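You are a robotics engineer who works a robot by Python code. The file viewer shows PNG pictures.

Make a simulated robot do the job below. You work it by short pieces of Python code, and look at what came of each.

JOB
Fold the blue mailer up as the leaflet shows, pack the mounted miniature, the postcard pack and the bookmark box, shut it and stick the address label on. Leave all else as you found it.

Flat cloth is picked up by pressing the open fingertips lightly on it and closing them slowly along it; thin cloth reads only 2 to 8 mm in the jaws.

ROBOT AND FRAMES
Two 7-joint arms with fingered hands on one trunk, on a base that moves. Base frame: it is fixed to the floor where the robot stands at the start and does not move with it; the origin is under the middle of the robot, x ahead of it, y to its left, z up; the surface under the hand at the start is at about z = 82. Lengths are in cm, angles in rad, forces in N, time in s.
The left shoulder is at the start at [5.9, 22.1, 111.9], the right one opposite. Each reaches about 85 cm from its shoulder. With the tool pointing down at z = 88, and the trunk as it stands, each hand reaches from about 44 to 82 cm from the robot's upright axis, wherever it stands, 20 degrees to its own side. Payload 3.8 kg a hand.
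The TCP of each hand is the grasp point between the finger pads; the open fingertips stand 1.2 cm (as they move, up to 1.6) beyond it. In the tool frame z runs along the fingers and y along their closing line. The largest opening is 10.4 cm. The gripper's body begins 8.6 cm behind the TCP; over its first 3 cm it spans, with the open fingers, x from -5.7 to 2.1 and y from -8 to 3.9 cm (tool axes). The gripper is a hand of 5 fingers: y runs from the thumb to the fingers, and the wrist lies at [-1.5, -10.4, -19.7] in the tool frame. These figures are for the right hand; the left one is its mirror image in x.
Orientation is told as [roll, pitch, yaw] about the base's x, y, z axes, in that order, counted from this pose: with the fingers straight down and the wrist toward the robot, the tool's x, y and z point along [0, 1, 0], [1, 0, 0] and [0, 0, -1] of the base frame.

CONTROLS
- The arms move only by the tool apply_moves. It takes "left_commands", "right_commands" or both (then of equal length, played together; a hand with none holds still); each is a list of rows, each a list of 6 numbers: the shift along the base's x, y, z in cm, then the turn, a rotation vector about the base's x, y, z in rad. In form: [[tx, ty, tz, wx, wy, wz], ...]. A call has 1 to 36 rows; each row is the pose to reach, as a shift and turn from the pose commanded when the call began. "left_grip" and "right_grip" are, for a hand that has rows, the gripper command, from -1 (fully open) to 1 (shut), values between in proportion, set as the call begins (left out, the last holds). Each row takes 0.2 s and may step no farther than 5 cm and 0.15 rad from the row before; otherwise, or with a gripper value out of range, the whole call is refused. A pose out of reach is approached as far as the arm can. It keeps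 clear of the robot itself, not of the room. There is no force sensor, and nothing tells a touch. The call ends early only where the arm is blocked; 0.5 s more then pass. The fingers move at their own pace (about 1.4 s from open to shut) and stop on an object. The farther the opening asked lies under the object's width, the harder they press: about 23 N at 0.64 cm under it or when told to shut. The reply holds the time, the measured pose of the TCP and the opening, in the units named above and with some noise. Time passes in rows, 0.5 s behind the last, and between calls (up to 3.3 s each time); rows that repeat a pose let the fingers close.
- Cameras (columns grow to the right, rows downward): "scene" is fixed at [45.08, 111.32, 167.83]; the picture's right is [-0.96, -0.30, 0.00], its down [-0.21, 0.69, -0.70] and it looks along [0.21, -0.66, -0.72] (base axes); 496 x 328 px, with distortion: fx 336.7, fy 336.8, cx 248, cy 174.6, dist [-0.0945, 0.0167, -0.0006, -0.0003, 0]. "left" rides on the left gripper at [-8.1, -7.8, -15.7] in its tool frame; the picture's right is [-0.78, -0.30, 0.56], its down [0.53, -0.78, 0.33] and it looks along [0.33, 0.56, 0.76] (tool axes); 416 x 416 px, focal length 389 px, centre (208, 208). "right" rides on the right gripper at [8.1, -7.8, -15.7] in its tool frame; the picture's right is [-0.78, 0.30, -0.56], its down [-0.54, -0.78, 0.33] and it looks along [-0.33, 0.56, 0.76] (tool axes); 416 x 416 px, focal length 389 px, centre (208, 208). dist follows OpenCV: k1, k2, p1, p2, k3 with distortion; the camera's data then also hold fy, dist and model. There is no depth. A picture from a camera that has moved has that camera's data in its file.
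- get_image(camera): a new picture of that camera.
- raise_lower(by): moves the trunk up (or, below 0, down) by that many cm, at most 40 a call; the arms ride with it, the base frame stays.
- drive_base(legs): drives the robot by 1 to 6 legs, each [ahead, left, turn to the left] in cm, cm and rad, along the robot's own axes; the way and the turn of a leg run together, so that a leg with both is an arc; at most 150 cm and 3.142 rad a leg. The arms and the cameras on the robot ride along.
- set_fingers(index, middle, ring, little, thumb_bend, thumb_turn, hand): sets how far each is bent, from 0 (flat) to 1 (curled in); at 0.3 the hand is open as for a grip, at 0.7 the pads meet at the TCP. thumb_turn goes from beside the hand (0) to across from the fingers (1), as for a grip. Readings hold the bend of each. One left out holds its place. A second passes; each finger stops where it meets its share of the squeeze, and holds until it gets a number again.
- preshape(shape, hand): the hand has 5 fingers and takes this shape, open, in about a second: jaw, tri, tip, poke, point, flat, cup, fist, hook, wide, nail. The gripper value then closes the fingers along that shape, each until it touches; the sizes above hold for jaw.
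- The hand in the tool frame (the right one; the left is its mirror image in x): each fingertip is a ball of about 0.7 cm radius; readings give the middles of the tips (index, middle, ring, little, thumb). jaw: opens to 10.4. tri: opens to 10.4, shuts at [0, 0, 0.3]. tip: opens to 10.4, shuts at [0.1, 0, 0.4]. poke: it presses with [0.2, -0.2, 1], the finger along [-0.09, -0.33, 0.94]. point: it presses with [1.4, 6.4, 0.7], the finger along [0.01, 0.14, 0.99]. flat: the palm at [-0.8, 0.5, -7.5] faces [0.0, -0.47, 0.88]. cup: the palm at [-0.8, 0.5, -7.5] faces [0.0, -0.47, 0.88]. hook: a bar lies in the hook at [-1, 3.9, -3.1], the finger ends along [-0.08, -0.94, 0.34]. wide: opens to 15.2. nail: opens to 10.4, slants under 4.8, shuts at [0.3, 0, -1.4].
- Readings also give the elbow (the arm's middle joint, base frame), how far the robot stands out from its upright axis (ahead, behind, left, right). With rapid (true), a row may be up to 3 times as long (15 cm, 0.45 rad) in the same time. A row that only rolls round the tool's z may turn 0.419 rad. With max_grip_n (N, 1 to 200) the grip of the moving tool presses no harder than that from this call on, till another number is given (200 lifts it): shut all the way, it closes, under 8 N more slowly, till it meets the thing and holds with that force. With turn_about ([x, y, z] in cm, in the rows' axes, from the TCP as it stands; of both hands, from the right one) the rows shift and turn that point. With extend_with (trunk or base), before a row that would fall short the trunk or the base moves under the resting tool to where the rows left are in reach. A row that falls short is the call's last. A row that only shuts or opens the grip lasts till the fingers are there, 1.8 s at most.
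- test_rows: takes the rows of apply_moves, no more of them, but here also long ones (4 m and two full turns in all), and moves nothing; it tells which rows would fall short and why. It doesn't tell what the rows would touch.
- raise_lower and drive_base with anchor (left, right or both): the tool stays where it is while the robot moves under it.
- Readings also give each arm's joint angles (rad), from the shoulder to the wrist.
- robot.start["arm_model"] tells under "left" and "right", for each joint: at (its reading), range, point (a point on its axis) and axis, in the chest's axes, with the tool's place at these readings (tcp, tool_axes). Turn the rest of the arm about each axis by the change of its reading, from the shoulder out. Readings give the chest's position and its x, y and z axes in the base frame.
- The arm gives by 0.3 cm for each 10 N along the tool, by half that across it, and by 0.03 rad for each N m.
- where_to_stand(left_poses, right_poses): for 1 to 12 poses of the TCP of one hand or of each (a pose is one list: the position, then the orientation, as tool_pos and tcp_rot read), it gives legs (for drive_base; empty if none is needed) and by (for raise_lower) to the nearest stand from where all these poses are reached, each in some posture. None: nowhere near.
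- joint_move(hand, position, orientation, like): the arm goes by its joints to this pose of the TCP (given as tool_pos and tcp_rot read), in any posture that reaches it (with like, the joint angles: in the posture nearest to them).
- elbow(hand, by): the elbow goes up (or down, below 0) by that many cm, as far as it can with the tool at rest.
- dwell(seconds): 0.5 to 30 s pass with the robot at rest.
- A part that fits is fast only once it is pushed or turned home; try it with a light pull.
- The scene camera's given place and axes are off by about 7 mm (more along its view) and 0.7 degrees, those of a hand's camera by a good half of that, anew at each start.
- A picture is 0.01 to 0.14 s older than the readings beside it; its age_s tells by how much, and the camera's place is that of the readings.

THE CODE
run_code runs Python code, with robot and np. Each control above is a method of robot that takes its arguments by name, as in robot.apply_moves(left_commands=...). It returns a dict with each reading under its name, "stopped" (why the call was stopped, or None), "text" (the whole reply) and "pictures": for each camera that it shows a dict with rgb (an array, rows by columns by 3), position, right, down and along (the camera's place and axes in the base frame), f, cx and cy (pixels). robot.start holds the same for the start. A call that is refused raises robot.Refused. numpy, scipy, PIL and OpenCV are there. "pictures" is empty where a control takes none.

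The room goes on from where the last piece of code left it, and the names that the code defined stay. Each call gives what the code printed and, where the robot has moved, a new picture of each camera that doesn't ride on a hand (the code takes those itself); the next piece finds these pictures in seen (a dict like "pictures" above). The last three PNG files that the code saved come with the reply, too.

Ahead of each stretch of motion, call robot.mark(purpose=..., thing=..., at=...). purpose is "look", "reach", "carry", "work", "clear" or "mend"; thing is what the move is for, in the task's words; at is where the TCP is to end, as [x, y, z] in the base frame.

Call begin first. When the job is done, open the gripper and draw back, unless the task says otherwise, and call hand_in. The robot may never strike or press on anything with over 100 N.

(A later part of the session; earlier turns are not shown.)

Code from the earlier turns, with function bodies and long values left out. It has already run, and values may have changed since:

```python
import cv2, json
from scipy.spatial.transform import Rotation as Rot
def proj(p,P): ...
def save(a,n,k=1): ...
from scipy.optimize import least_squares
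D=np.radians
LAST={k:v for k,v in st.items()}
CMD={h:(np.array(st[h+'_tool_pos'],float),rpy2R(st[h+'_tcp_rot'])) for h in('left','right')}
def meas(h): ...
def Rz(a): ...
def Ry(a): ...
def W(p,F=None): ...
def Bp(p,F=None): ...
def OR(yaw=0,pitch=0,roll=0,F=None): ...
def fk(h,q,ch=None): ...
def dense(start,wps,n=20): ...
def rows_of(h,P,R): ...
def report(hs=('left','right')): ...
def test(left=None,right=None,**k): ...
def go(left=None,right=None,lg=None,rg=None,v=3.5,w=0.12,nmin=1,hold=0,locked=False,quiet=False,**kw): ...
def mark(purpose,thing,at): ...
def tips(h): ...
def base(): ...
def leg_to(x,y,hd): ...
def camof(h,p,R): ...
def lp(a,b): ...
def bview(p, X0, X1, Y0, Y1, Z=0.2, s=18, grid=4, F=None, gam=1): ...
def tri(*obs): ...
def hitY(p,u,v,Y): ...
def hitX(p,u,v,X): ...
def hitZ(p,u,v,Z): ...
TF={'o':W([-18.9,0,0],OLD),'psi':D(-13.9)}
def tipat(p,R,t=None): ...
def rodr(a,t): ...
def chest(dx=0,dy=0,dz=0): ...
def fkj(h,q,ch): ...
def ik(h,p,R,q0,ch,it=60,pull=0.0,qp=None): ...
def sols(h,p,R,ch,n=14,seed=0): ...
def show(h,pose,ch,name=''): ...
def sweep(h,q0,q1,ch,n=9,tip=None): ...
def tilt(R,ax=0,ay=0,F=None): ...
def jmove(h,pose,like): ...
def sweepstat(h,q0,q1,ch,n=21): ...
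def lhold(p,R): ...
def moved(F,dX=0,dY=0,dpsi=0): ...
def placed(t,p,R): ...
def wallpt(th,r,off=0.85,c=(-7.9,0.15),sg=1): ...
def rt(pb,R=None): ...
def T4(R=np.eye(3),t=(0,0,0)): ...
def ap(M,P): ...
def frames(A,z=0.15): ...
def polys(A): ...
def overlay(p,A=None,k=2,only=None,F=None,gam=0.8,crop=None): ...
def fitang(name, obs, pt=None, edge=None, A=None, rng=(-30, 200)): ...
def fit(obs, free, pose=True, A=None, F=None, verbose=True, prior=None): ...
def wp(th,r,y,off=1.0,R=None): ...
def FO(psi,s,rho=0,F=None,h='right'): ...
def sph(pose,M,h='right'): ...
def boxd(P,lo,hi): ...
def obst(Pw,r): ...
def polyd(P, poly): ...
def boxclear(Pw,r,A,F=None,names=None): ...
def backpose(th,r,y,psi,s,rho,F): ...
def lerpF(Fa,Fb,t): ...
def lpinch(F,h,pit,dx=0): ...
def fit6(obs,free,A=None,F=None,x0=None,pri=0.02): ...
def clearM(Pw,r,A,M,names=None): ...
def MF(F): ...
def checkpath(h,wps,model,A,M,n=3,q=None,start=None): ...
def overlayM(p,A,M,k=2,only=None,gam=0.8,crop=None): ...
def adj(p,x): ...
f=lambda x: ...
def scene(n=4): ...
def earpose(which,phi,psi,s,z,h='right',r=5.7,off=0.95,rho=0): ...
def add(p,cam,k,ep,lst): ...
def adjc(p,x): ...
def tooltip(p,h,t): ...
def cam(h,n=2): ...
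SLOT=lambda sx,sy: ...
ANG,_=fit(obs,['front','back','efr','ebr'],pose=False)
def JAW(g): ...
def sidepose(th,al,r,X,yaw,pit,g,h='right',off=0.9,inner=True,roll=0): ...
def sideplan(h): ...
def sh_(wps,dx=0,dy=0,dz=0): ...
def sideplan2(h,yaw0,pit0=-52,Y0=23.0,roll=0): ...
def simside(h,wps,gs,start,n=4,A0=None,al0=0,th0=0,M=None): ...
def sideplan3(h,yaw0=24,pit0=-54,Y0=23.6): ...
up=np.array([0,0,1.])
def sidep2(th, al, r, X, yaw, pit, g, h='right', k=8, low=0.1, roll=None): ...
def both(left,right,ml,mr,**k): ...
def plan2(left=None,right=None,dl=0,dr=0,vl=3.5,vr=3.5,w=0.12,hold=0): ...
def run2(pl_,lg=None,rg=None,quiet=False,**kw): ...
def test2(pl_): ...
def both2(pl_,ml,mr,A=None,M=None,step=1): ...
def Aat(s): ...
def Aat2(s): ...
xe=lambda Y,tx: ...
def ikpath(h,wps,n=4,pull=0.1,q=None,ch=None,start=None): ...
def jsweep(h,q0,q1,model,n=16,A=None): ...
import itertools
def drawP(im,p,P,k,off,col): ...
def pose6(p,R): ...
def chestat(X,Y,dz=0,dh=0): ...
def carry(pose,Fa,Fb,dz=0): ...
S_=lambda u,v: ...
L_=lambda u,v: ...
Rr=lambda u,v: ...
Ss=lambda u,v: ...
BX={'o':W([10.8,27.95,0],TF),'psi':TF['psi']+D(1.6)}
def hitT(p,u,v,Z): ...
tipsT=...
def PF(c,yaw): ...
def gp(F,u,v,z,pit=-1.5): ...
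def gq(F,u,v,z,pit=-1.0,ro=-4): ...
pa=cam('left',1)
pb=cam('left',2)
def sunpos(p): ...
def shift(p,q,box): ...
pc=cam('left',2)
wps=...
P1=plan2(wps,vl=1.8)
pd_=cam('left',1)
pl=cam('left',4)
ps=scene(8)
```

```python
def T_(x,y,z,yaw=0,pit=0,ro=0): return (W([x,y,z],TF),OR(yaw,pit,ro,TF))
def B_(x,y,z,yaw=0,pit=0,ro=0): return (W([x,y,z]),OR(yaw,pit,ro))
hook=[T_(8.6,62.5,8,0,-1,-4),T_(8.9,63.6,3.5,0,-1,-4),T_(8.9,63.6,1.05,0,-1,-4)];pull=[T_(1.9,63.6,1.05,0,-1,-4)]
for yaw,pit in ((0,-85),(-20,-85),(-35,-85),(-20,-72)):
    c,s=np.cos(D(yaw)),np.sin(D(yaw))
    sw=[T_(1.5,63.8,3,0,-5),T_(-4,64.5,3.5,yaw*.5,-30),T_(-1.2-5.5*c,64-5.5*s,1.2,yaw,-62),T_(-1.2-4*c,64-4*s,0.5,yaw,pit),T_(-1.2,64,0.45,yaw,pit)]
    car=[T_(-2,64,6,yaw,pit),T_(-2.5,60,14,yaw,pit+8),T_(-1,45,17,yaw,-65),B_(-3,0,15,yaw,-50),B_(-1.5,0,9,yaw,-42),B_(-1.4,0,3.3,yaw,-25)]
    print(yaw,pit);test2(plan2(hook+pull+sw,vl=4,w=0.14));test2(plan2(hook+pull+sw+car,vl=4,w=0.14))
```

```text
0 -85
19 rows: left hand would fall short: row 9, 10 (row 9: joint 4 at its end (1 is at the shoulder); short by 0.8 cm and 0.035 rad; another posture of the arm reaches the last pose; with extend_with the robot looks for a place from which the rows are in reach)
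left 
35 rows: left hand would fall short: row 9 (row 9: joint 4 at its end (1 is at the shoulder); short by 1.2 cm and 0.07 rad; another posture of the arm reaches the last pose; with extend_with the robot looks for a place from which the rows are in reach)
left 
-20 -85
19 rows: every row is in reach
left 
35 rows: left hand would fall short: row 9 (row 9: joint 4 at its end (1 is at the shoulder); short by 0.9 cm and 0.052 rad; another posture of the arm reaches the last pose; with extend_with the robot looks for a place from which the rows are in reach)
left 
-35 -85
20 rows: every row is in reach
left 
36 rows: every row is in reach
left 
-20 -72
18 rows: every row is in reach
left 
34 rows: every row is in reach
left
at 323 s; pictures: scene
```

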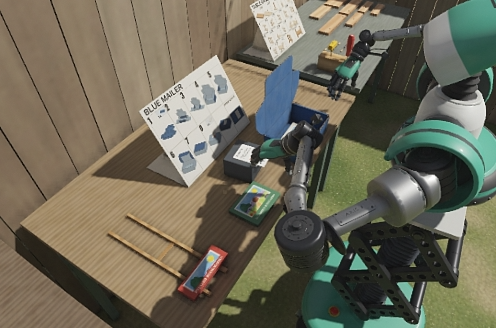

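```python
mark('mend','postcard pack',W([1.9,63.6,1.05],TF))
hook=[T_(8.2,61,10.6,0,-1,-4),T_(8.9,63.4,6,0,-1,-4),T_(8.9,63.6,1.0,0,-1,-4)]
run2(plan2(hook,vl=2.8),lg=-0.58,quiet=True);print(tipsT('left'))
tp=tipsT('left');dx=8.75-tp[:3,0].min();print(dx)
if tp[:3,2].max()<1.45 and tp[:3,0].min()>15.0:
    p0,R0_=CMD['left'];go(left=[(p0+Rz(TF['psi'])@np.array([dx,0,-0.15]),R0_)],v=1.3,quiet=True);print(tipsT('left'))
pl=cam('left',4);ps=scene(8)
save(np.hstack([bview(pl,-8,16,52,76,Z=0.9,s=32,grid=2,F=TF,gam=0.7),bview(ps,-8,16,52,76,Z=0.9,s=32,grid=2,F=TF,gam=0.7)]),'g2.png');save(pl['rgb'],'l.png',2);print(Bp(pl['position'],TF))
```

```text
[[15.14 63.05  0.99]
 [15.58 64.73  0.94]
 [15.68 66.46  1.25]
 [15.34 68.18  3.25]
 [ 2.05 63.71  1.11]]
-6.390000000000001
[[ 9.22 63.04  0.95]
 [ 9.21 64.62  0.66]
 [ 9.31 66.35  0.98]
 [ 8.97 68.07  2.98]
 [-4.32 63.59  0.82]]
[-5.49857253 56.66872694 16.48608712]
at 327 s; pictures: scene, g2.png, l.png
```

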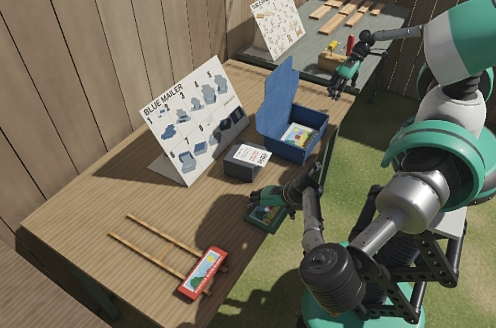

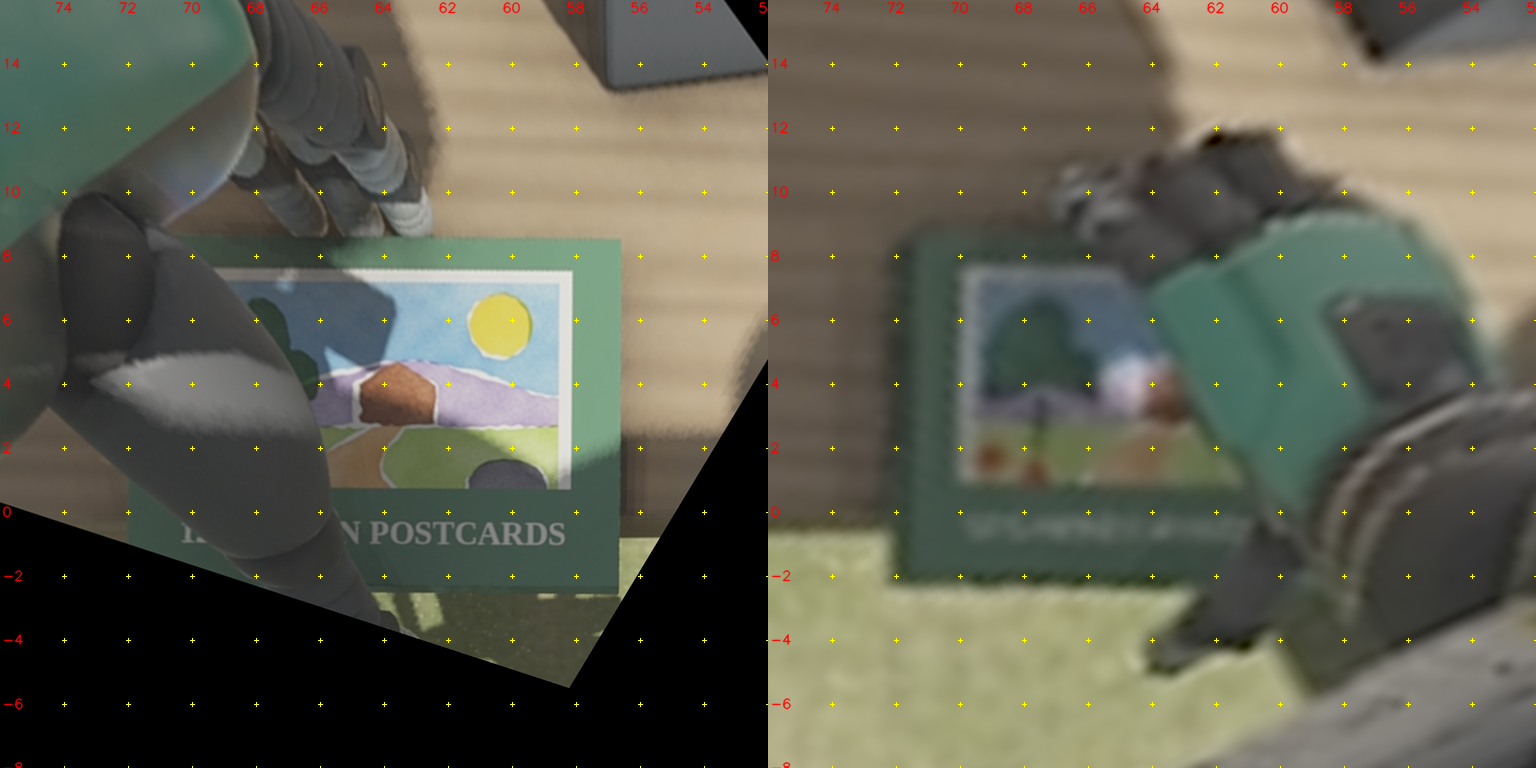

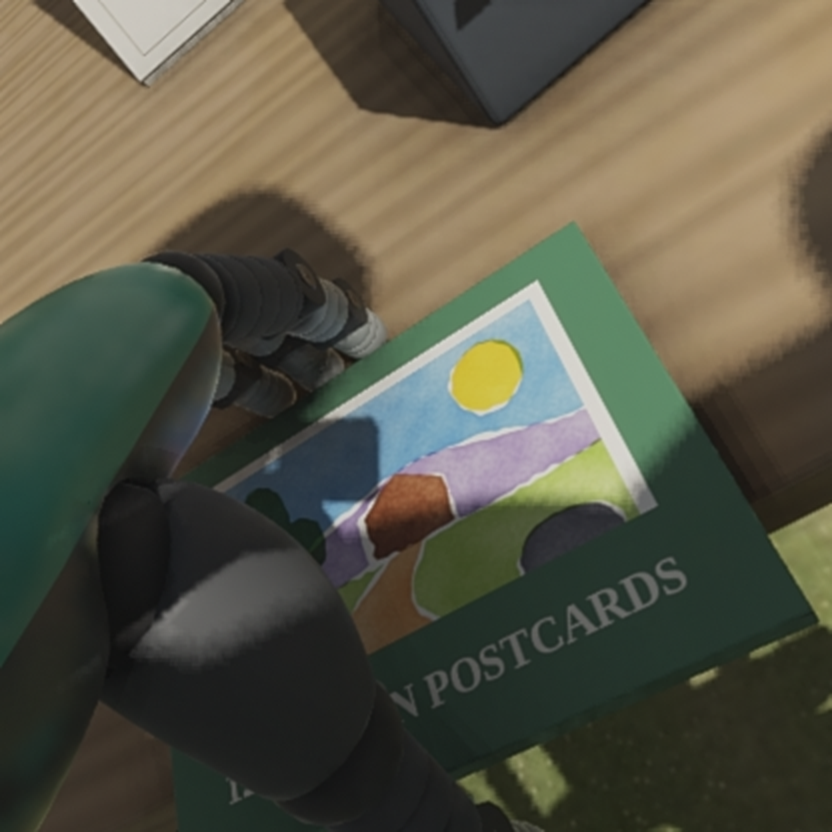

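```python
p0,R0_=CMD['left'];ex=Rz(TF['psi'])@np.array([1.,0,0])
yaw=-25;c,s=np.cos(D(yaw)),np.sin(D(yaw));PX,PY,PZ=-0.95,63.9,0.4
sw=[T_(-2.2,66,3.6,-16,-24),T_(PX-5.5*c,PY-5.5*s,1.3,yaw,-58),T_(PX-4.6*c,PY-4.6*s,0.4,yaw,-86),T_(PX-3.0*c,PY-3.0*s,PZ,yaw,-88)]
first=[(p0-0.6*ex,R0_),(p0-0.45*ex+2.4*up,R0_)]
def packclear(pose,g):
    Pw,rr=sph(pose,JAW(g),'left');PT=(Pw-TF['o'])@Rz(TF['psi'])
    return round(float((boxd(PT,[-2.95,56.6,-0.15],[8,72,0.9])-rr).min()),1),round(float((boxd(PT,[0.2,-15,-4],[70,110,-0.15])-rr).min()),1)
P,R=dense(first[-1],sw+[T_(PX,PY,PZ,yaw,-88)],3);R=R.as_matrix()
print([(packclear((p,r),-1),packclear((p,r),0.05)) for p,r in zip(P,R)])
if test2(plan2(first+sw+[T_(PX,PY,PZ,yaw,-88)],vl=3.5,w=0.13)):
    go(left=first[:1],v=1,quiet=True);go(left=first[1:],v=2.5,quiet=True)
    run2(plan2(sw,vl=3.5,w=0.13),lg=0.35);print(tipsT('left'))
    pl=cam('left',2);ps=scene(4);save(pl['rgb'],'l.png',2);save(overlay(ps,k=6,only=['x'],gam=0.8,crop=(200,130,350,280)),'s.png')
```

```text
[((1.2, 2.2), (1.1, 2.2)), ((2.0, 3.3), (1.0, 2.8)), ((2.8, 4.2), (1.0, 3.4)), ((3.5, 5.0), (1.5, 3.8)), ((4.5, 5.6), (2.4, 4.0)), ((4.4, 5.6), (2.4, 4.3)), ((4.4, 6.0), (2.1, 4.6)), ((4.5, 6.3), (2.1, 4.7)), ((4.5, 6.2), (2.1, 4.7)), ((4.7, 4.9), (2.0, 4.4)), ((4.6, 4.5), (2.0, 4.1)), ((4.6, 3.9), (1.9, 3.5)), ((4.3, 3.3), (1.8, 2.9)), ((3.8, 2.5), (1.8, 2.0)), ((3.4, 1.7), (1.8, 1.1)), ((2.8, 1.1), (1.8, 0.2))]
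16 rows: every row is in reach
left 
t 331.3 rows 14
 left: box [-13.45  37.47   0.44] err [-0.03 -0.14  0.04] rot [-0.1  0.1 -0. ] grip 4.89 bend [0.51, 0.51, 0.51, 0.51, 0.51, 1.0] q [0.48, 0.94, -1.8, 1.48, -2.0, -1.81, 2.72] elbow [-35.  62.  20.]
 right: box [ -9.37 -24.78  11.03] err [ 0.16 -0.1   0.  ] rot [0.1 0.1 0. ] grip 10.38 bend [0.3, 0.3, 0.3, 0.3, 0.3, 0.97] q [0.18, 1.75, -0.47, 1.71, 2.42, -1.05, -1.52] elbow [-42. -33.  43.]
[[-3.43 64.31  3.46]
 [-2.75 65.82  3.45]
 [-2.43 67.49  3.59]
 [-2.84 69.42  3.89]
 [-3.49 64.97 -2.92]]
at 331 s; pictures: scene, l.png, s.png
```

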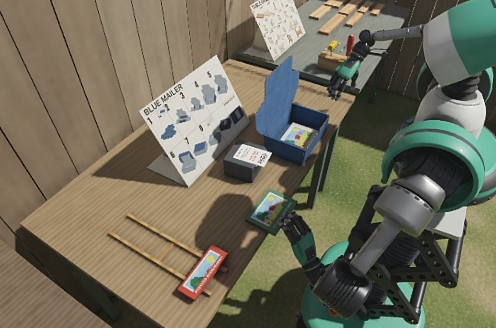

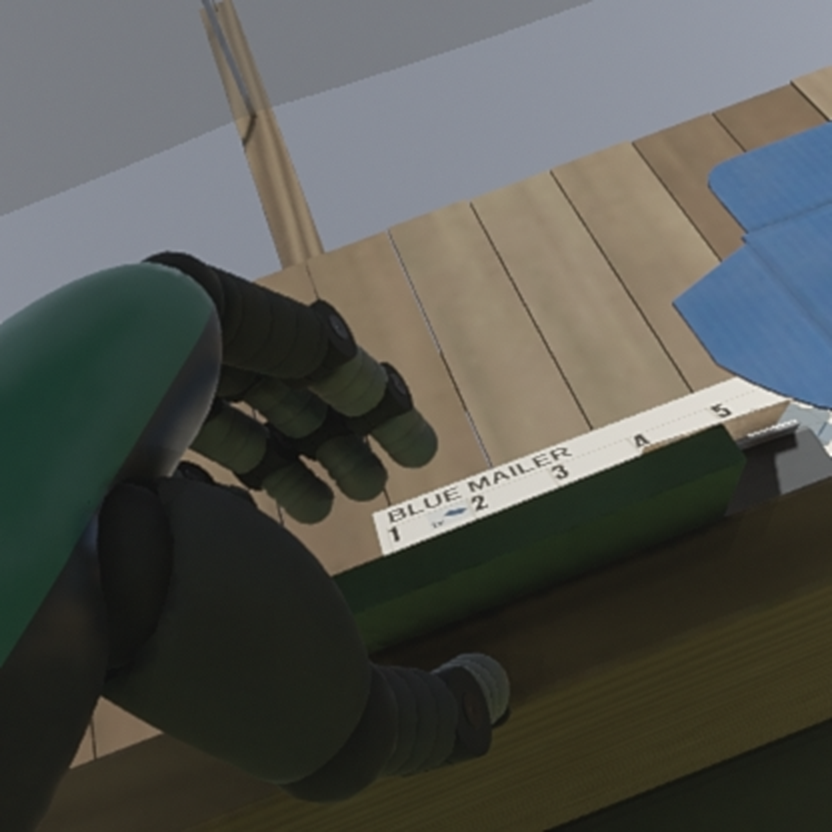

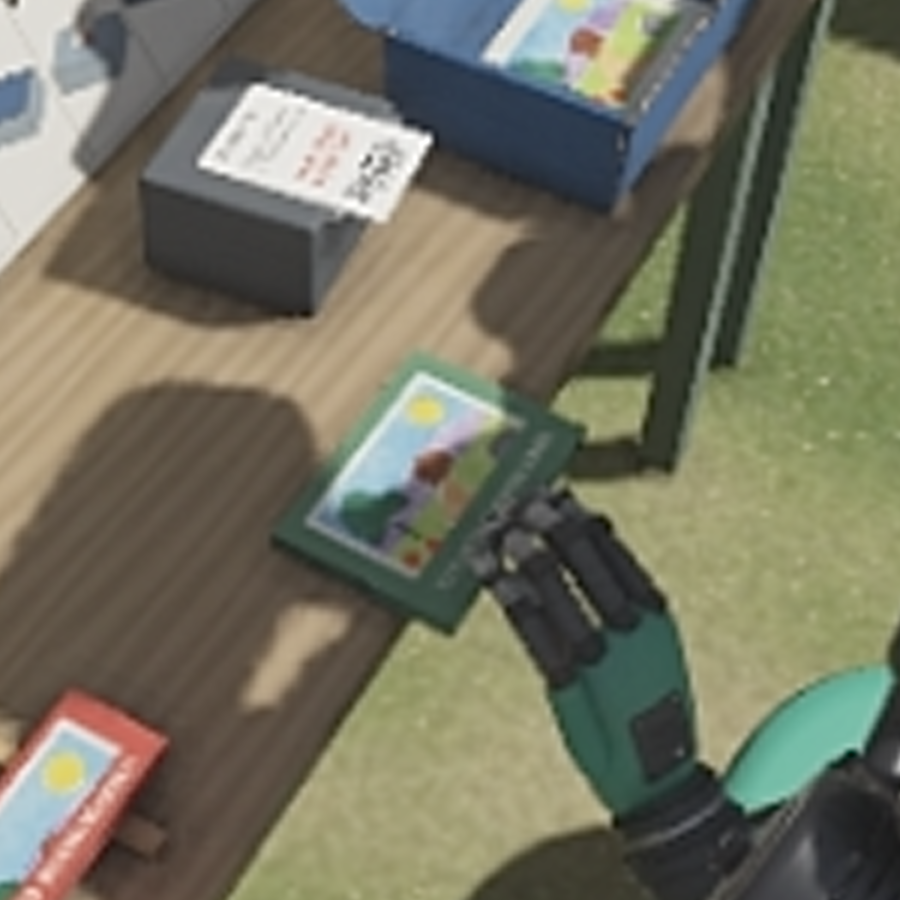

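```python
pin=T_(-1.15,63.9,0.5,yaw,-88)
go(left=[pin],v=1.6,quiet=True);print(tipsT('left'))
go(left=[pin],lg=1,hold=2,quiet=True);print(LAST['left_grip_width'],LAST['left_bend'],tipsT('left'))
pa=cam('left',1)
if 0.4<LAST['left_grip_width']<1.8:
    mark('carry','postcard pack',W([-1,0,4]))
    go(left=[T_(-1.15,63.9,2.0,yaw,-88),T_(-1.2,63.9,5.0,yaw,-88)],v=1.3,quiet=True);print(LAST['left_grip_width'],LAST['left_bend'],tipsT('left'))
pb=cam('left',2);ps=scene(4);save(np.hstack([pa['rgb'],pb['rgb']]),'l.png',2);save(overlay(ps,k=6,only=['x'],gam=0.8,crop=(200,130,350,280)),'s.png');pr=cam('right');save(pr['rgb'],'r.png',2)
```

```text
[[-1.050e+00  6.314e+01  3.470e+00]
 [-3.700e-01  6.464e+01  3.460e+00]
 [-5.000e-02  6.631e+01  3.610e+00]
 [-4.600e-01  6.824e+01  3.910e+00]
 [-1.110e+00  6.380e+01 -2.910e+00]]
0.49 [0.68, 0.68, 0.69, 0.7, 0.66, 1.0] [[-1.11 63.02  1.47]
 [-0.41 64.62  1.55]
 [-0.08 66.34  1.48]
 [-0.48 68.14  1.47]
 [-0.99 63.75 -0.61]]
0.44 [0.66, 0.69, 0.7, 0.71, 0.66, 1.0] [[-1.040e+00  6.302e+01  5.930e+00]
 [-3.800e-01  6.470e+01  5.800e+00]
 [-5.000e-02  6.631e+01  5.530e+00]
 [-5.500e-01  6.821e+01  5.590e+00]
 [-1.110e+00  6.366e+01  3.780e+00]]
at 336 s; pictures: scene, l.png, s.png, r.png
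```

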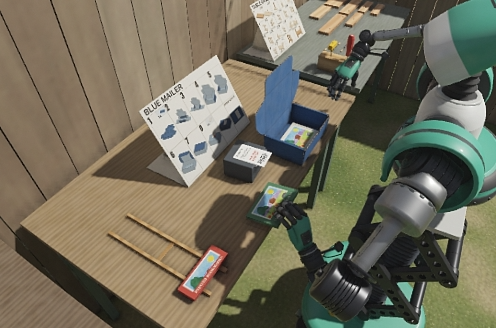

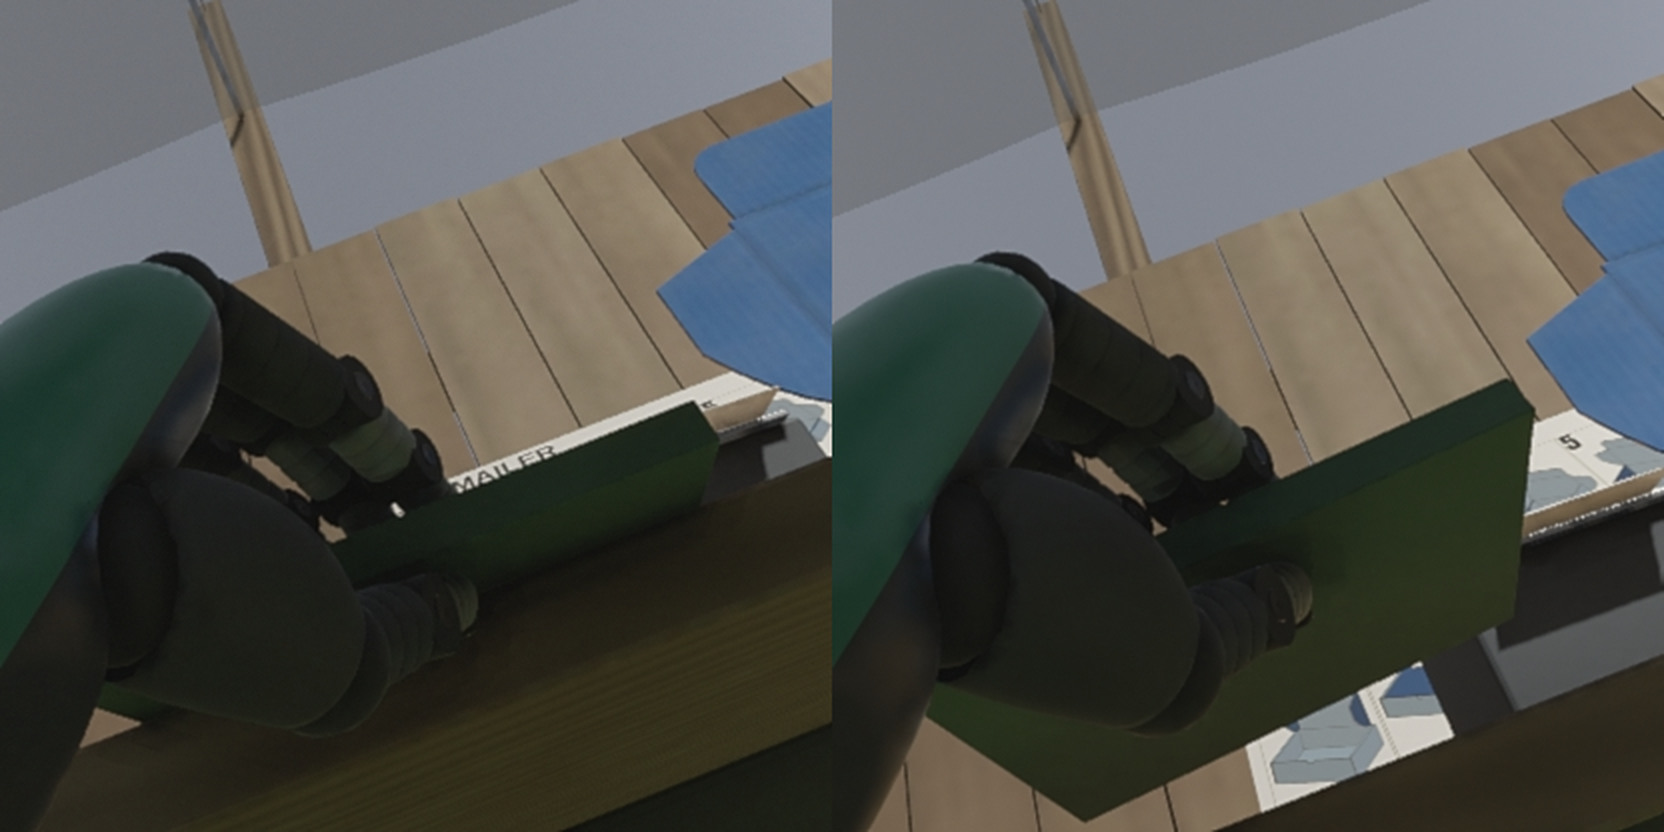

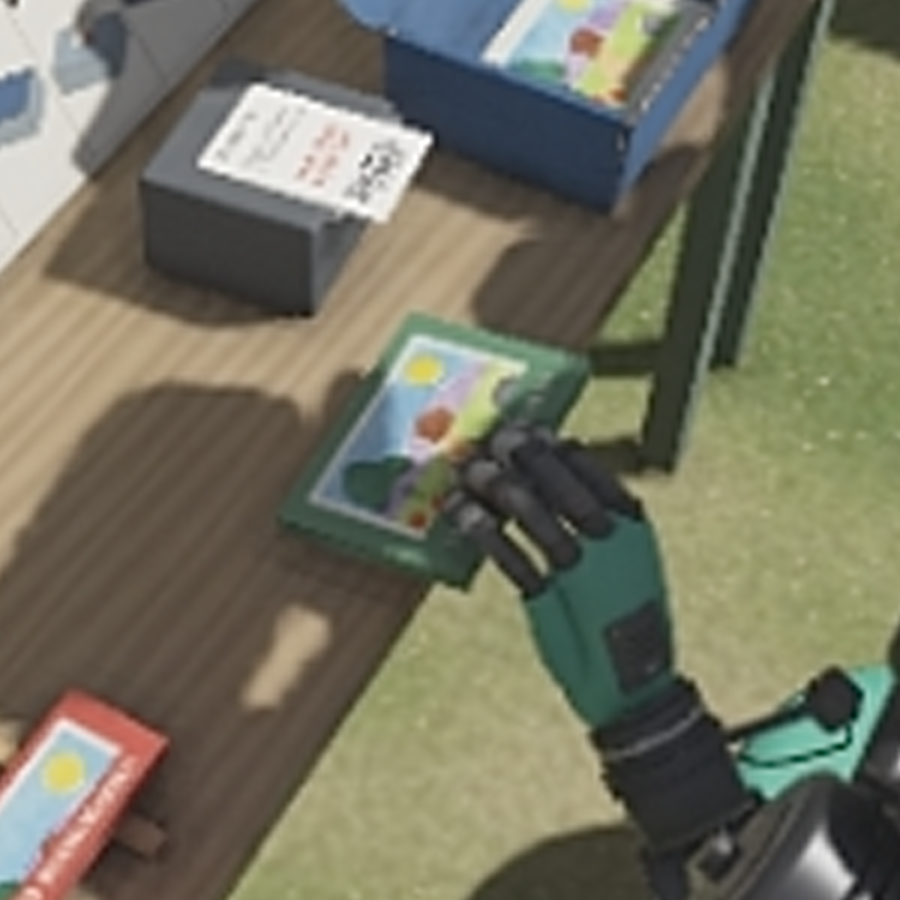

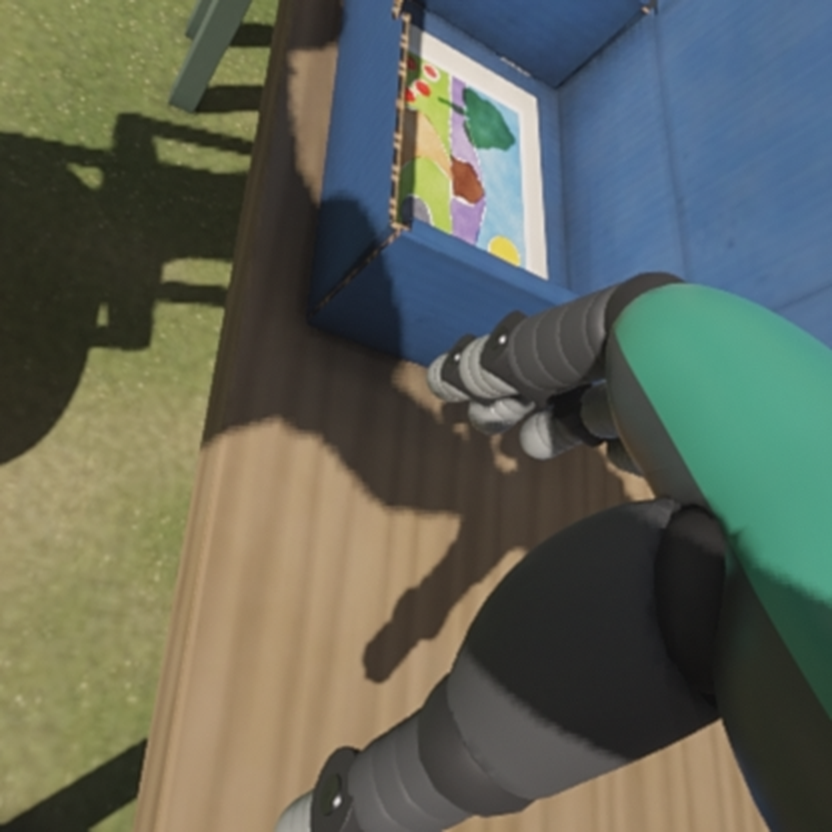

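```python
PD=np.array([10.75,15.2,0.95])
def fitbox(obs,x0,dims):
    def M_(x): return T4(Rz(TF['psi'])@Rot.from_rotvec(x[3:]).as_matrix(),W(x[:3],TF))
    def res(x): return np.concatenate([proj(p,ap(M_(x),np.array([c])*dims/2))[0][0]-[u,v] for p,u,v,c in obs])
    s=least_squares(res,x0);print(s.x[:3].round(2),np.degrees(s.x[3:]).round(1),s.fun.round(1));return M_(s.x)
pb=cam('left',3)
Mp=fitbox([(pb,701/2,410/2,(-1,-1,-1)),(pb,681/2,617/2,(1,-1,-1)),(pb,254/2,821/2,(1,1,-1)),(pb,676/2,379/2,(-1,-1,1)),(ps,200+412/6,130+315/6,(1,-1,1)),(ps,200+588/6,130+357/6,(-1,-1,1)),(ps,200+279/6,130+517/6,(1,1,1))],np.array([2.5,64,4,0,0.2,0]),PD)
p,R=meas('left');Mrel=np.linalg.inv(T4(R,p))@Mp
print('thumb in pack',ap(np.linalg.inv(Mp),np.array([p+R@np.array(t) for t in LAST['left_fingertips']])).round(2))
save(pb['rgb'],'l.png',2)
```

```text
[ 2.32 64.41  4.3 ] [-4.6 10.6  1.3] [-0.2 -1.3 -0.2  0.1  0.2 -0.2  0.4  1.2 -0.3 -0.1  0.5  0.9 -0.5  0.9]
thumb in pack [[-3.63 -1.41  0.87]
 [-2.93  0.25  1.01]
 [-2.53  1.87  0.92]
 [-3.01  3.77  1.05]
 [-3.29 -0.6  -1.19]]
at 336 s; pictures: l.png
```

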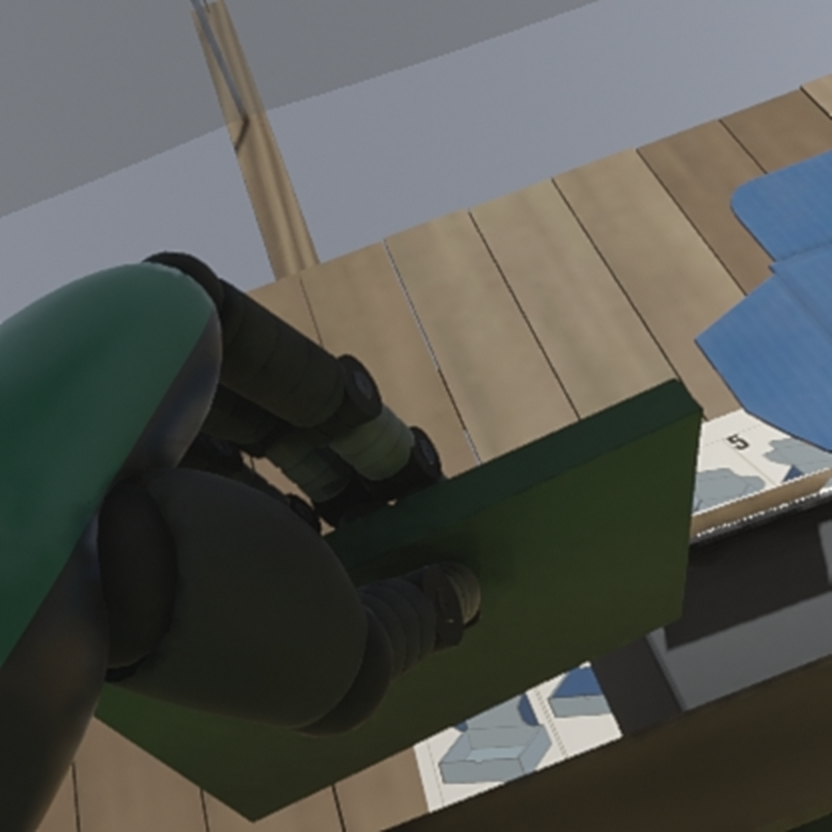

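```python
def packpose(sig,Xf,Zf,Y=0,F=None,yaw=0):
    F=F or BX;Rp=Rz(F['psi']+D(yaw))@Ry(D(sig));c=W([Xf,Y,Zf],F)-Rp@(np.array([1,0,-1])*PD/2)
    M=T4(Rp,c)@np.linalg.inv(Mrel);return (M[:3,3],M[:3,:3])
Pc=packpose(42,6.0,0.55);print(Bp(Pc[0]))
def handat(sig,extra,Xf=6.0,Zf=0.5):
    w=packpose(sig,Xf,Zf);return (w[0],tilt(packpose(42,Xf,Zf)[1],ay=extra))
carP=[packpose(11,7,6.5,64,TF),packpose(14,6.5,10.2,58,TF),packpose(20,9.5,10.8,43,TF),packpose(28,4.0,10.2,2.5),packpose(38,5.6,7.0,0.2),packpose(42,6.0,3.5)]
low=[handat(35,11),handat(27,25)]
for w,g in [(x,0.85) for x in carP+[Pc]+low]+[(low[-1],0.3),(low[-1],0.0),((low[-1][0]+Rz(BX['psi'])@[0.8,0,3],tilt(low[-1][1],ay=10)),0.0)]:
    Pw,rr=sph(w,JAW(g),'left');print(Bp(w[0]).round(1),clearM(Pw,rr,ANG,MF(BX),['front','sl','il','lid','back']),obst(Pw,rr)['stand'],Bp(w[0]+w[1]@JAW(g)[16,:3]).round(1))
outP=[(low[-1][0]+Rz(BX['psi'])@[0.8,0,3],tilt(low[-1][1],ay=10)),B_(0,2,10.5,-15,-12)]
test2(plan2(carP+[Pc]+low+outP,vl=3));ikpath('left',carP+[Pc]+low+outP)
```

```text
[-0.43979863 -0.44532143  6.80232099]
[-11.5  35.9   8.5] {} 12.6 [-11.3  35.9   7.3]
[-12.1  30.   12.7] {} 12.3 [-11.9  29.9  11.5]
[-9.2 14.9 14.2] {} 10.0 [-9.2 14.8 13. ]
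[-3.8  2.1 14.7] {} 12.7 [-3.9  2.  13.5]
[-1.3 -0.2 12.8] {} 13.2 [-1.6 -0.3 11.6]
[-0.4 -0.4  9.8] {'front': (2.2, 18)} 11.4 [-0.9 -0.5  8.6]
[-0.4 -0.4  6.8] {'front': (0.5, 19)} 10.1 [-0.9 -0.5  5.7]
[-1.2 -0.4  5.9] {'front': (0.1, 18)} 9.8 [-1.8 -0.5  4.9]
[-1.8 -0.4  4.9] {'front': (0.1, 18)} 9.3 [-2.7 -0.5  4. ]
[-1.8 -0.4  4.9] {'front': (-0.2, 18)} 9.3 [-3.9 -0.3  3.3]
[-1.8 -0.4  4.9] {'front': (-0.4, 18)} 9.3 [-4.6 -0.3  2.9]
[-1.  -0.4  7.9] {'front': (2.0, 17)} 10.1 [-4.1 -0.3  6.4]
27 rows: every row is in reach
left 
0 0.0 0.32 [ 0.47  1.05 -1.66  1.68 -2.03 -1.65  2.68] [-26.  91.  22.]
1 0.0 0.37 [ 0.4   1.19 -1.54  1.87 -2.08 -1.51  2.63] [-28.  93.  26.]
2 0.0 0.41 [ 0.37  1.19 -1.48  2.11 -2.02 -1.34  2.45] [-29.  93.  25.]
3 0.0 0.42 [ 0.4   0.75 -1.41  2.09 -1.76 -1.06  2.06] [-25.  85.  16.]
4 0.0 0.67 [ 0.43  0.27 -1.29  1.82 -1.49 -0.9   1.78] [-22.  72.  11.]
5 0.0 0.56 [ 0.42  0.16 -1.2   1.74 -1.27 -0.82  1.66] [-22.  69.  11.]
6 0.0 0.54 [ 0.41  0.14 -1.19  1.67 -1.24 -0.8   1.7 ] [-22.  68.  11.]
7 0.0 0.54 [ 0.4   0.14 -1.21  1.58 -1.34 -0.79  1.82] [-22.  68.  11.]
8 0.0 0.53 [ 0.36  0.12 -1.14  1.67 -1.03 -0.78  1.59] [-23.  68.  11.]
9 0.0 0.52 [ 0.4   0.12 -1.11  1.73 -0.63 -0.89  1.38] [-22.  68.  11.]
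10 0.0 0.5 [ 0.53  0.1  -1.08  1.79 -0.29 -1.06  1.26] [-19.  67.  13.]
11 0.0 0.43 [ 0.84  0.03 -1.17  1.71  0.01 -1.49  1.  ] [-12.  65.  18.]
at 336 s; pictures: scene
```

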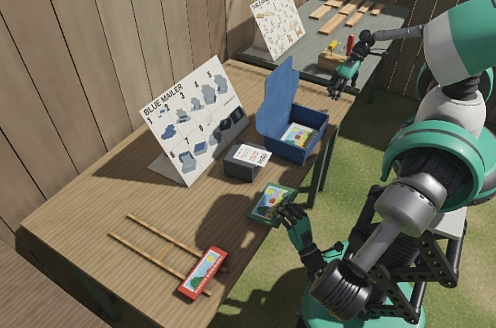

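```python
carP=[packpose(11,7,6.5,64,TF),packpose(14,6.5,10.2,58,TF),packpose(20,9.5,10.8,43,TF),packpose(28,4.2,10.2,2.5),packpose(38,6.0,7.0,0.2),packpose(42,6.4,4.0)]
run2(plan2(carP,vl=3,w=0.09));print(tips('left'))
pr=cam('right',2);pl=cam('left',2)
def drawbox(im,p,M,dims,k=2,col=(255,0,0)):
    C=np.array(list(itertools.product((-1,1),repeat=3)));uv,z=proj(p,ap(M,C*dims/2))
    for i in range(8):
        for j in range(i):
            if np.abs(C[i]-C[j]).sum()==2 and min(z[i],z[j])>2: cv2.line(im,tuple(np.round(uv[i]*k*8).astype(int)),tuple(np.round(uv[j]*k*8).astype(int)),col,1,cv2.LINE_AA,3)
    return im
p,R=meas('left');Mn=T4(R,p)@Mrel
save(drawbox(overlay(pr,k=2,only=['base','front','back']),pr,Mn,PD),'r.png');save(drawbox(overlay(pl,k=2,only=['base','front','back'],gam=0.6),pl,Mn,PD),'l.png')
```

```text
t 340.1 rows 18
 left: box [-0.14 -0.59 10.15] err [-0.1  -0.15 -0.1 ] rot [-0.3 -0.   0. ] grip 0.36 bend [0.67, 0.69, 0.7, 0.71, 0.66, 1.0] q [0.68, 0.21, -1.44, 1.67, -1.06, -1.01, 1.82] elbow [-26.  43.  15.]
 right: box [ -9.37 -24.79  11.03] err [ 0.17 -0.11  0.  ] rot [0.1 0.1 0. ] grip 10.38 bend [0.3, 0.3, 0.3, 0.3, 0.3, 0.97] q [0.18, 1.75, -0.47, 1.71, 2.42, -1.05, -1.52] elbow [-42. -33.  43.]
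[[ 0.55 -1.5  10.91]
 [ 1.12  0.11 10.55]
 [ 1.36  1.73 10.22]
 [ 1.12  3.64 10.6 ]
 [-0.6  -0.61  8.95]]
at 340 s; pictures: scene, r.png, l.png
```

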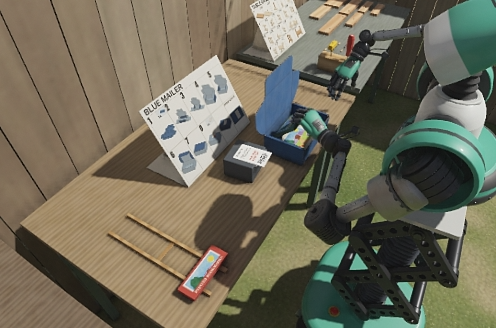

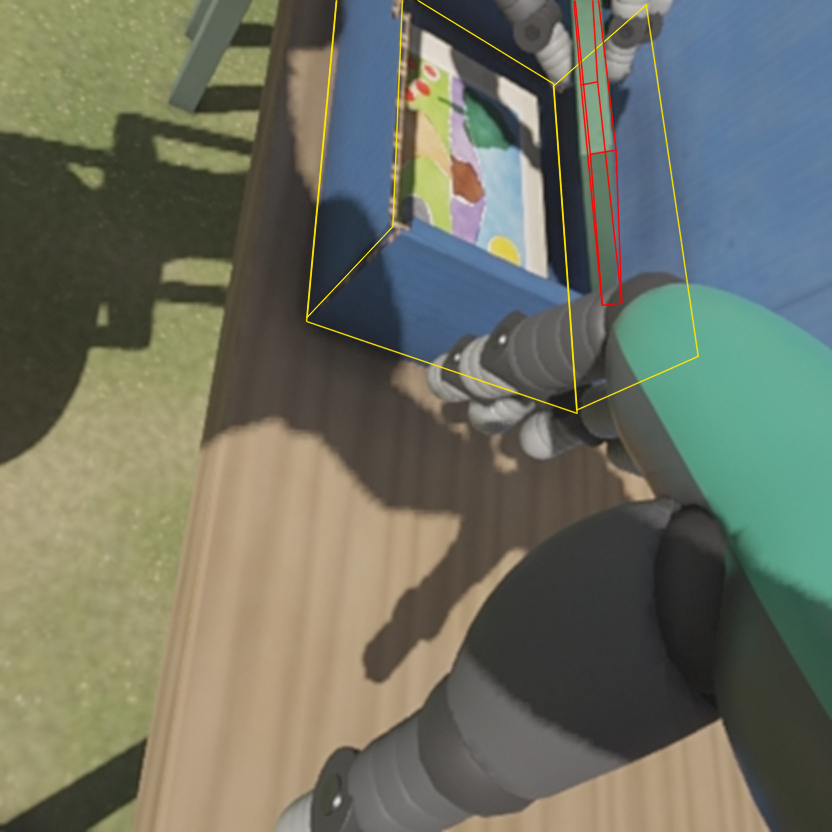

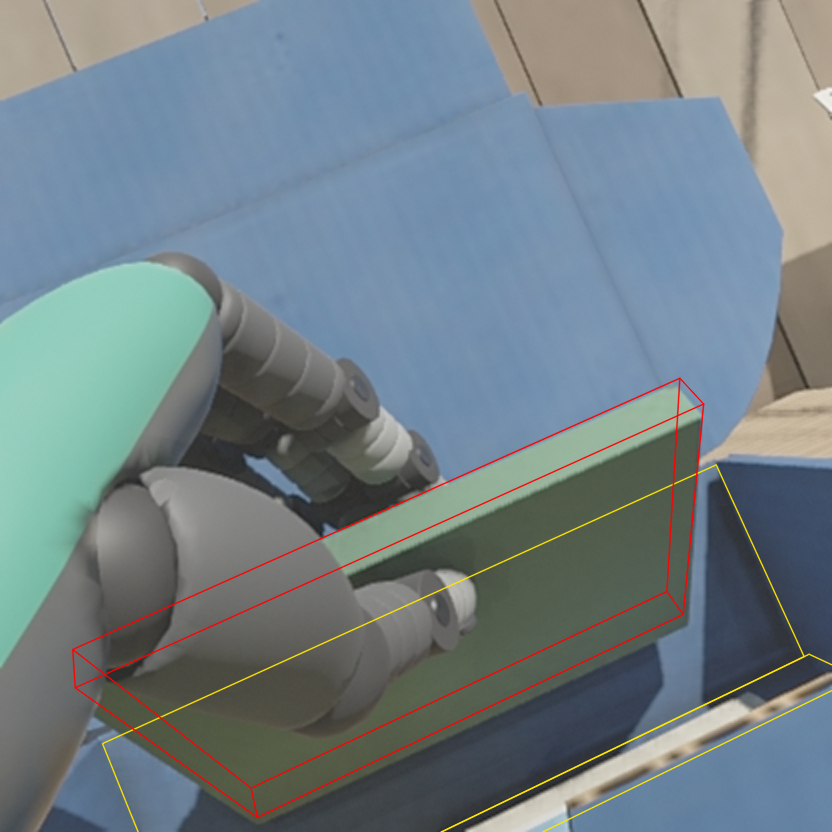

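```python
low=[handat(35,14,6.5),handat(28,29,6.5)]
go(left=[packpose(42,6.45,0.6)],v=1.6,quiet=True)
go(left=low,lg=0.8,v=1.5,w=0.1,quiet=True);print(LAST['left_grip_width'],tips('left'))
pa=cam('right',1);pl=cam('left',1)
go(left=[(low[-1][0]-0.4*up,tilt(low[-1][1],ay=4))],lg=0.28,quiet=True);print(LAST['left_grip_width'],tips('left'))
pr=cam('right',2);pl2=cam('left',2)
save(np.hstack([overlay(pa,k=3,only=['x'],gam=0.7,crop=(140,0,380,200)),overlay(pr,k=3,only=['x'],gam=0.7,crop=(140,0,380,200))]),'r.png');save(np.hstack([overlay(pl,k=2,only=['base'],gam=0.6),overlay(pl2,k=2,only=['base'],gam=0.6)]),'l.png')
```

```text
1.73 [[-0.48 -1.32  5.63]
 [ 0.83  0.02  5.27]
 [ 1.11  1.61  5.01]
 [ 0.5   3.66  5.16]
 [-2.65 -0.53  4.06]]
2.15 [[-0.58 -1.2   5.16]
 [ 0.7   0.12  4.68]
 [ 1.05  1.65  4.39]
 [ 0.53  3.75  4.64]
 [-3.46 -0.32  3.43]]
at 344 s; pictures: scene, r.png, l.png
```

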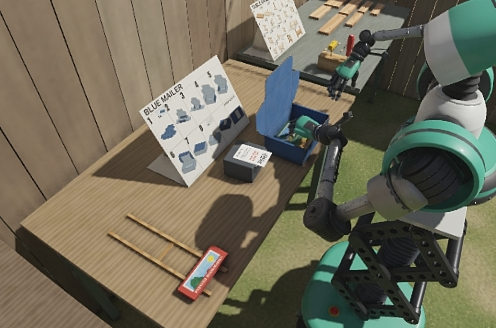

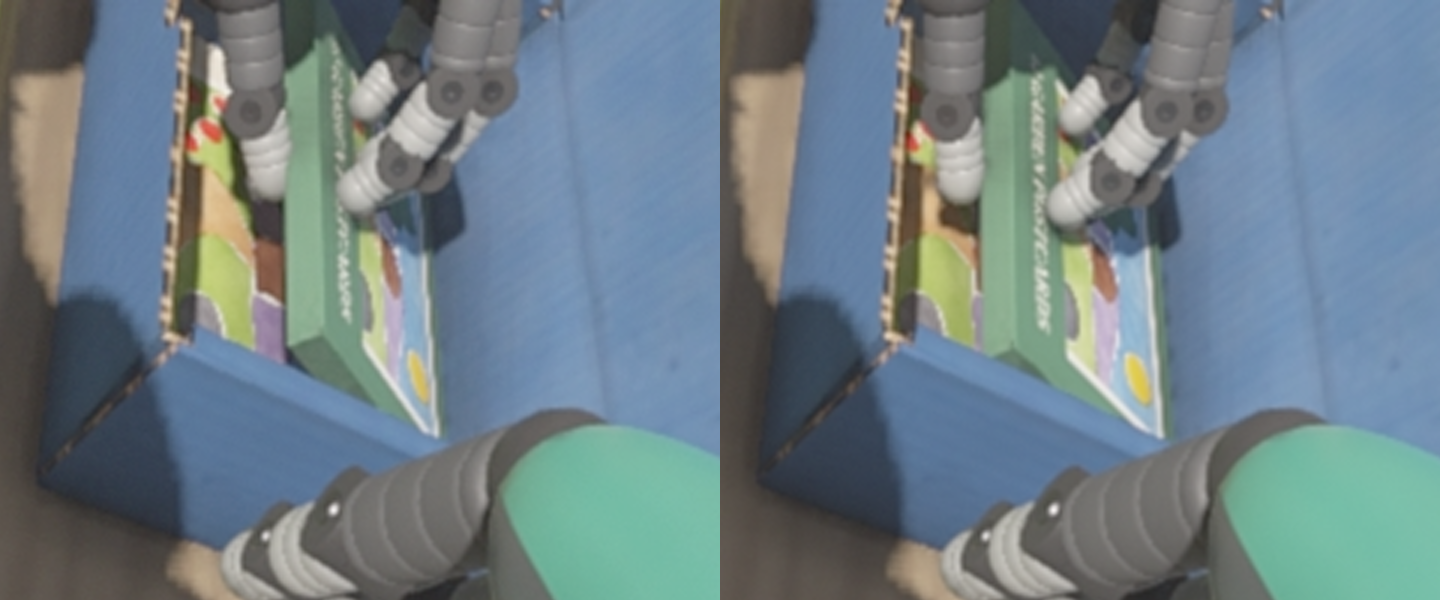

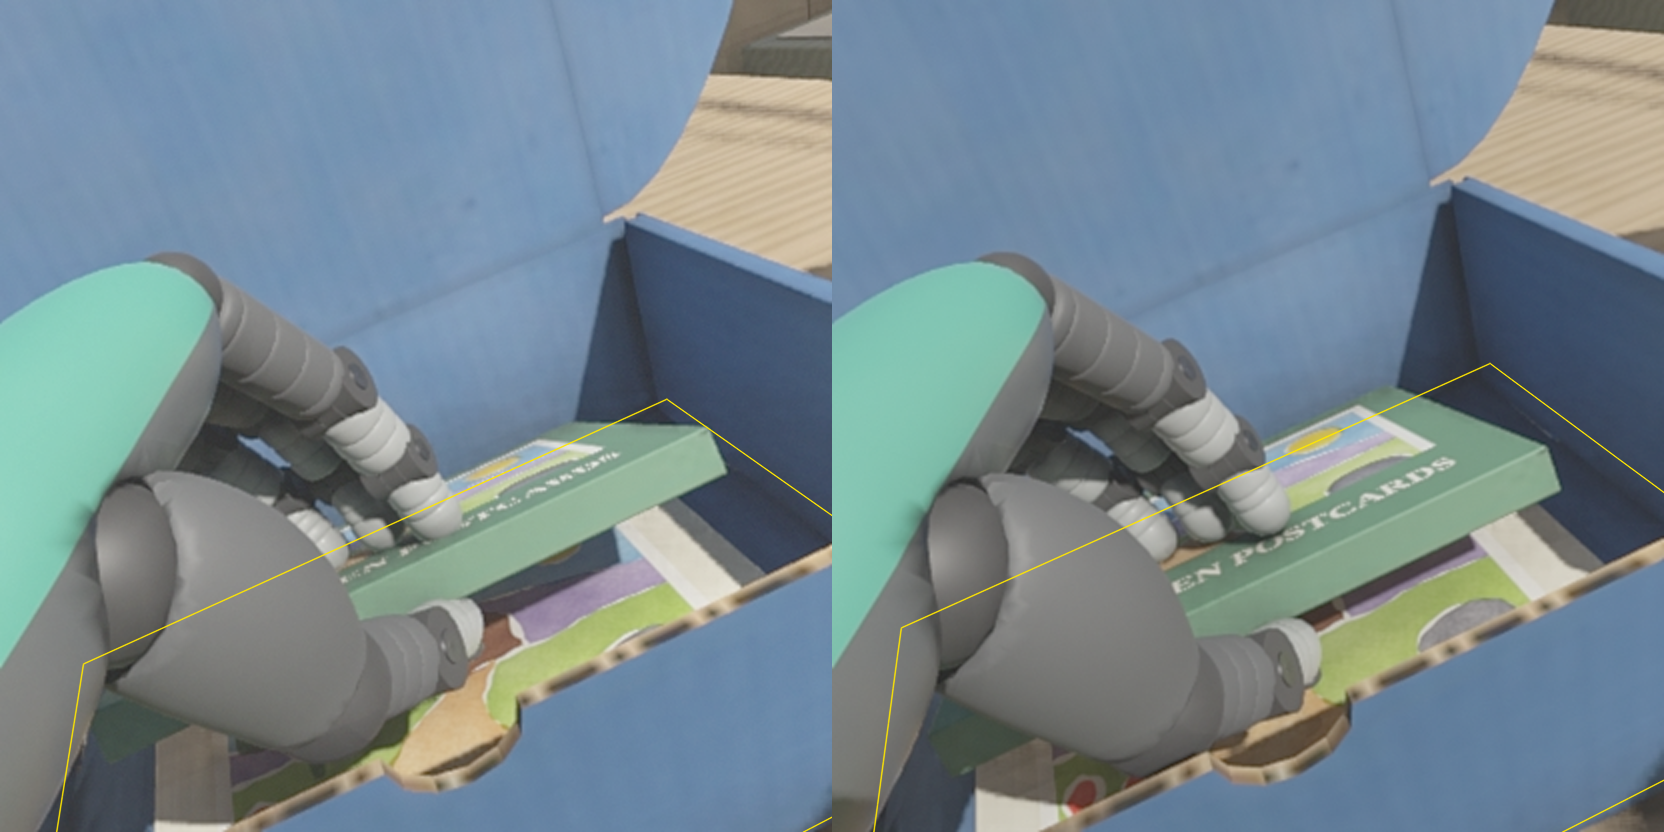

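```python
pr=cam('right',2);pl2=cam('left',2)
save(np.hstack([overlay(pr,k=4,only=['x'],gam=0.7,crop=(140,0,380,208)),overlay(pl2,k=2,only=['base'],gam=0.6)]),'l.png')
r=robot.test_rows(left_commands=[[0,0,0,0,0,0]]);print(r['text'])
import re,json
def tipsnow(h):
    r=robot.test_rows(**{h+'_commands':[[0,0,0,0,0,0]]});return np.array([Bp(t) for t in json.loads(re.search(r'\(base frame\): (\[\[.*?\]\])',r['text']).group(1))]).round(1)
print(tipsnow('left'))
```

```text
every row is in reach
left fingertips at the last pose, as now bent (base frame): [[56.9, 6.4, 87.8], [57.8, 7.7, 87.3], [58.4, 9.2, 87.0], [58.8, 11.2, 87.4], [50.6, 9.0, 84.9]]
[[ 1.7 -1.5  5.6]
 [ 2.3 -0.   5.1]
 [ 2.6  1.6  4.8]
 [ 2.6  3.6  5.2]
 [-5.  -0.3  2.8]]
at 344 s; pictures: scene, l.png
```

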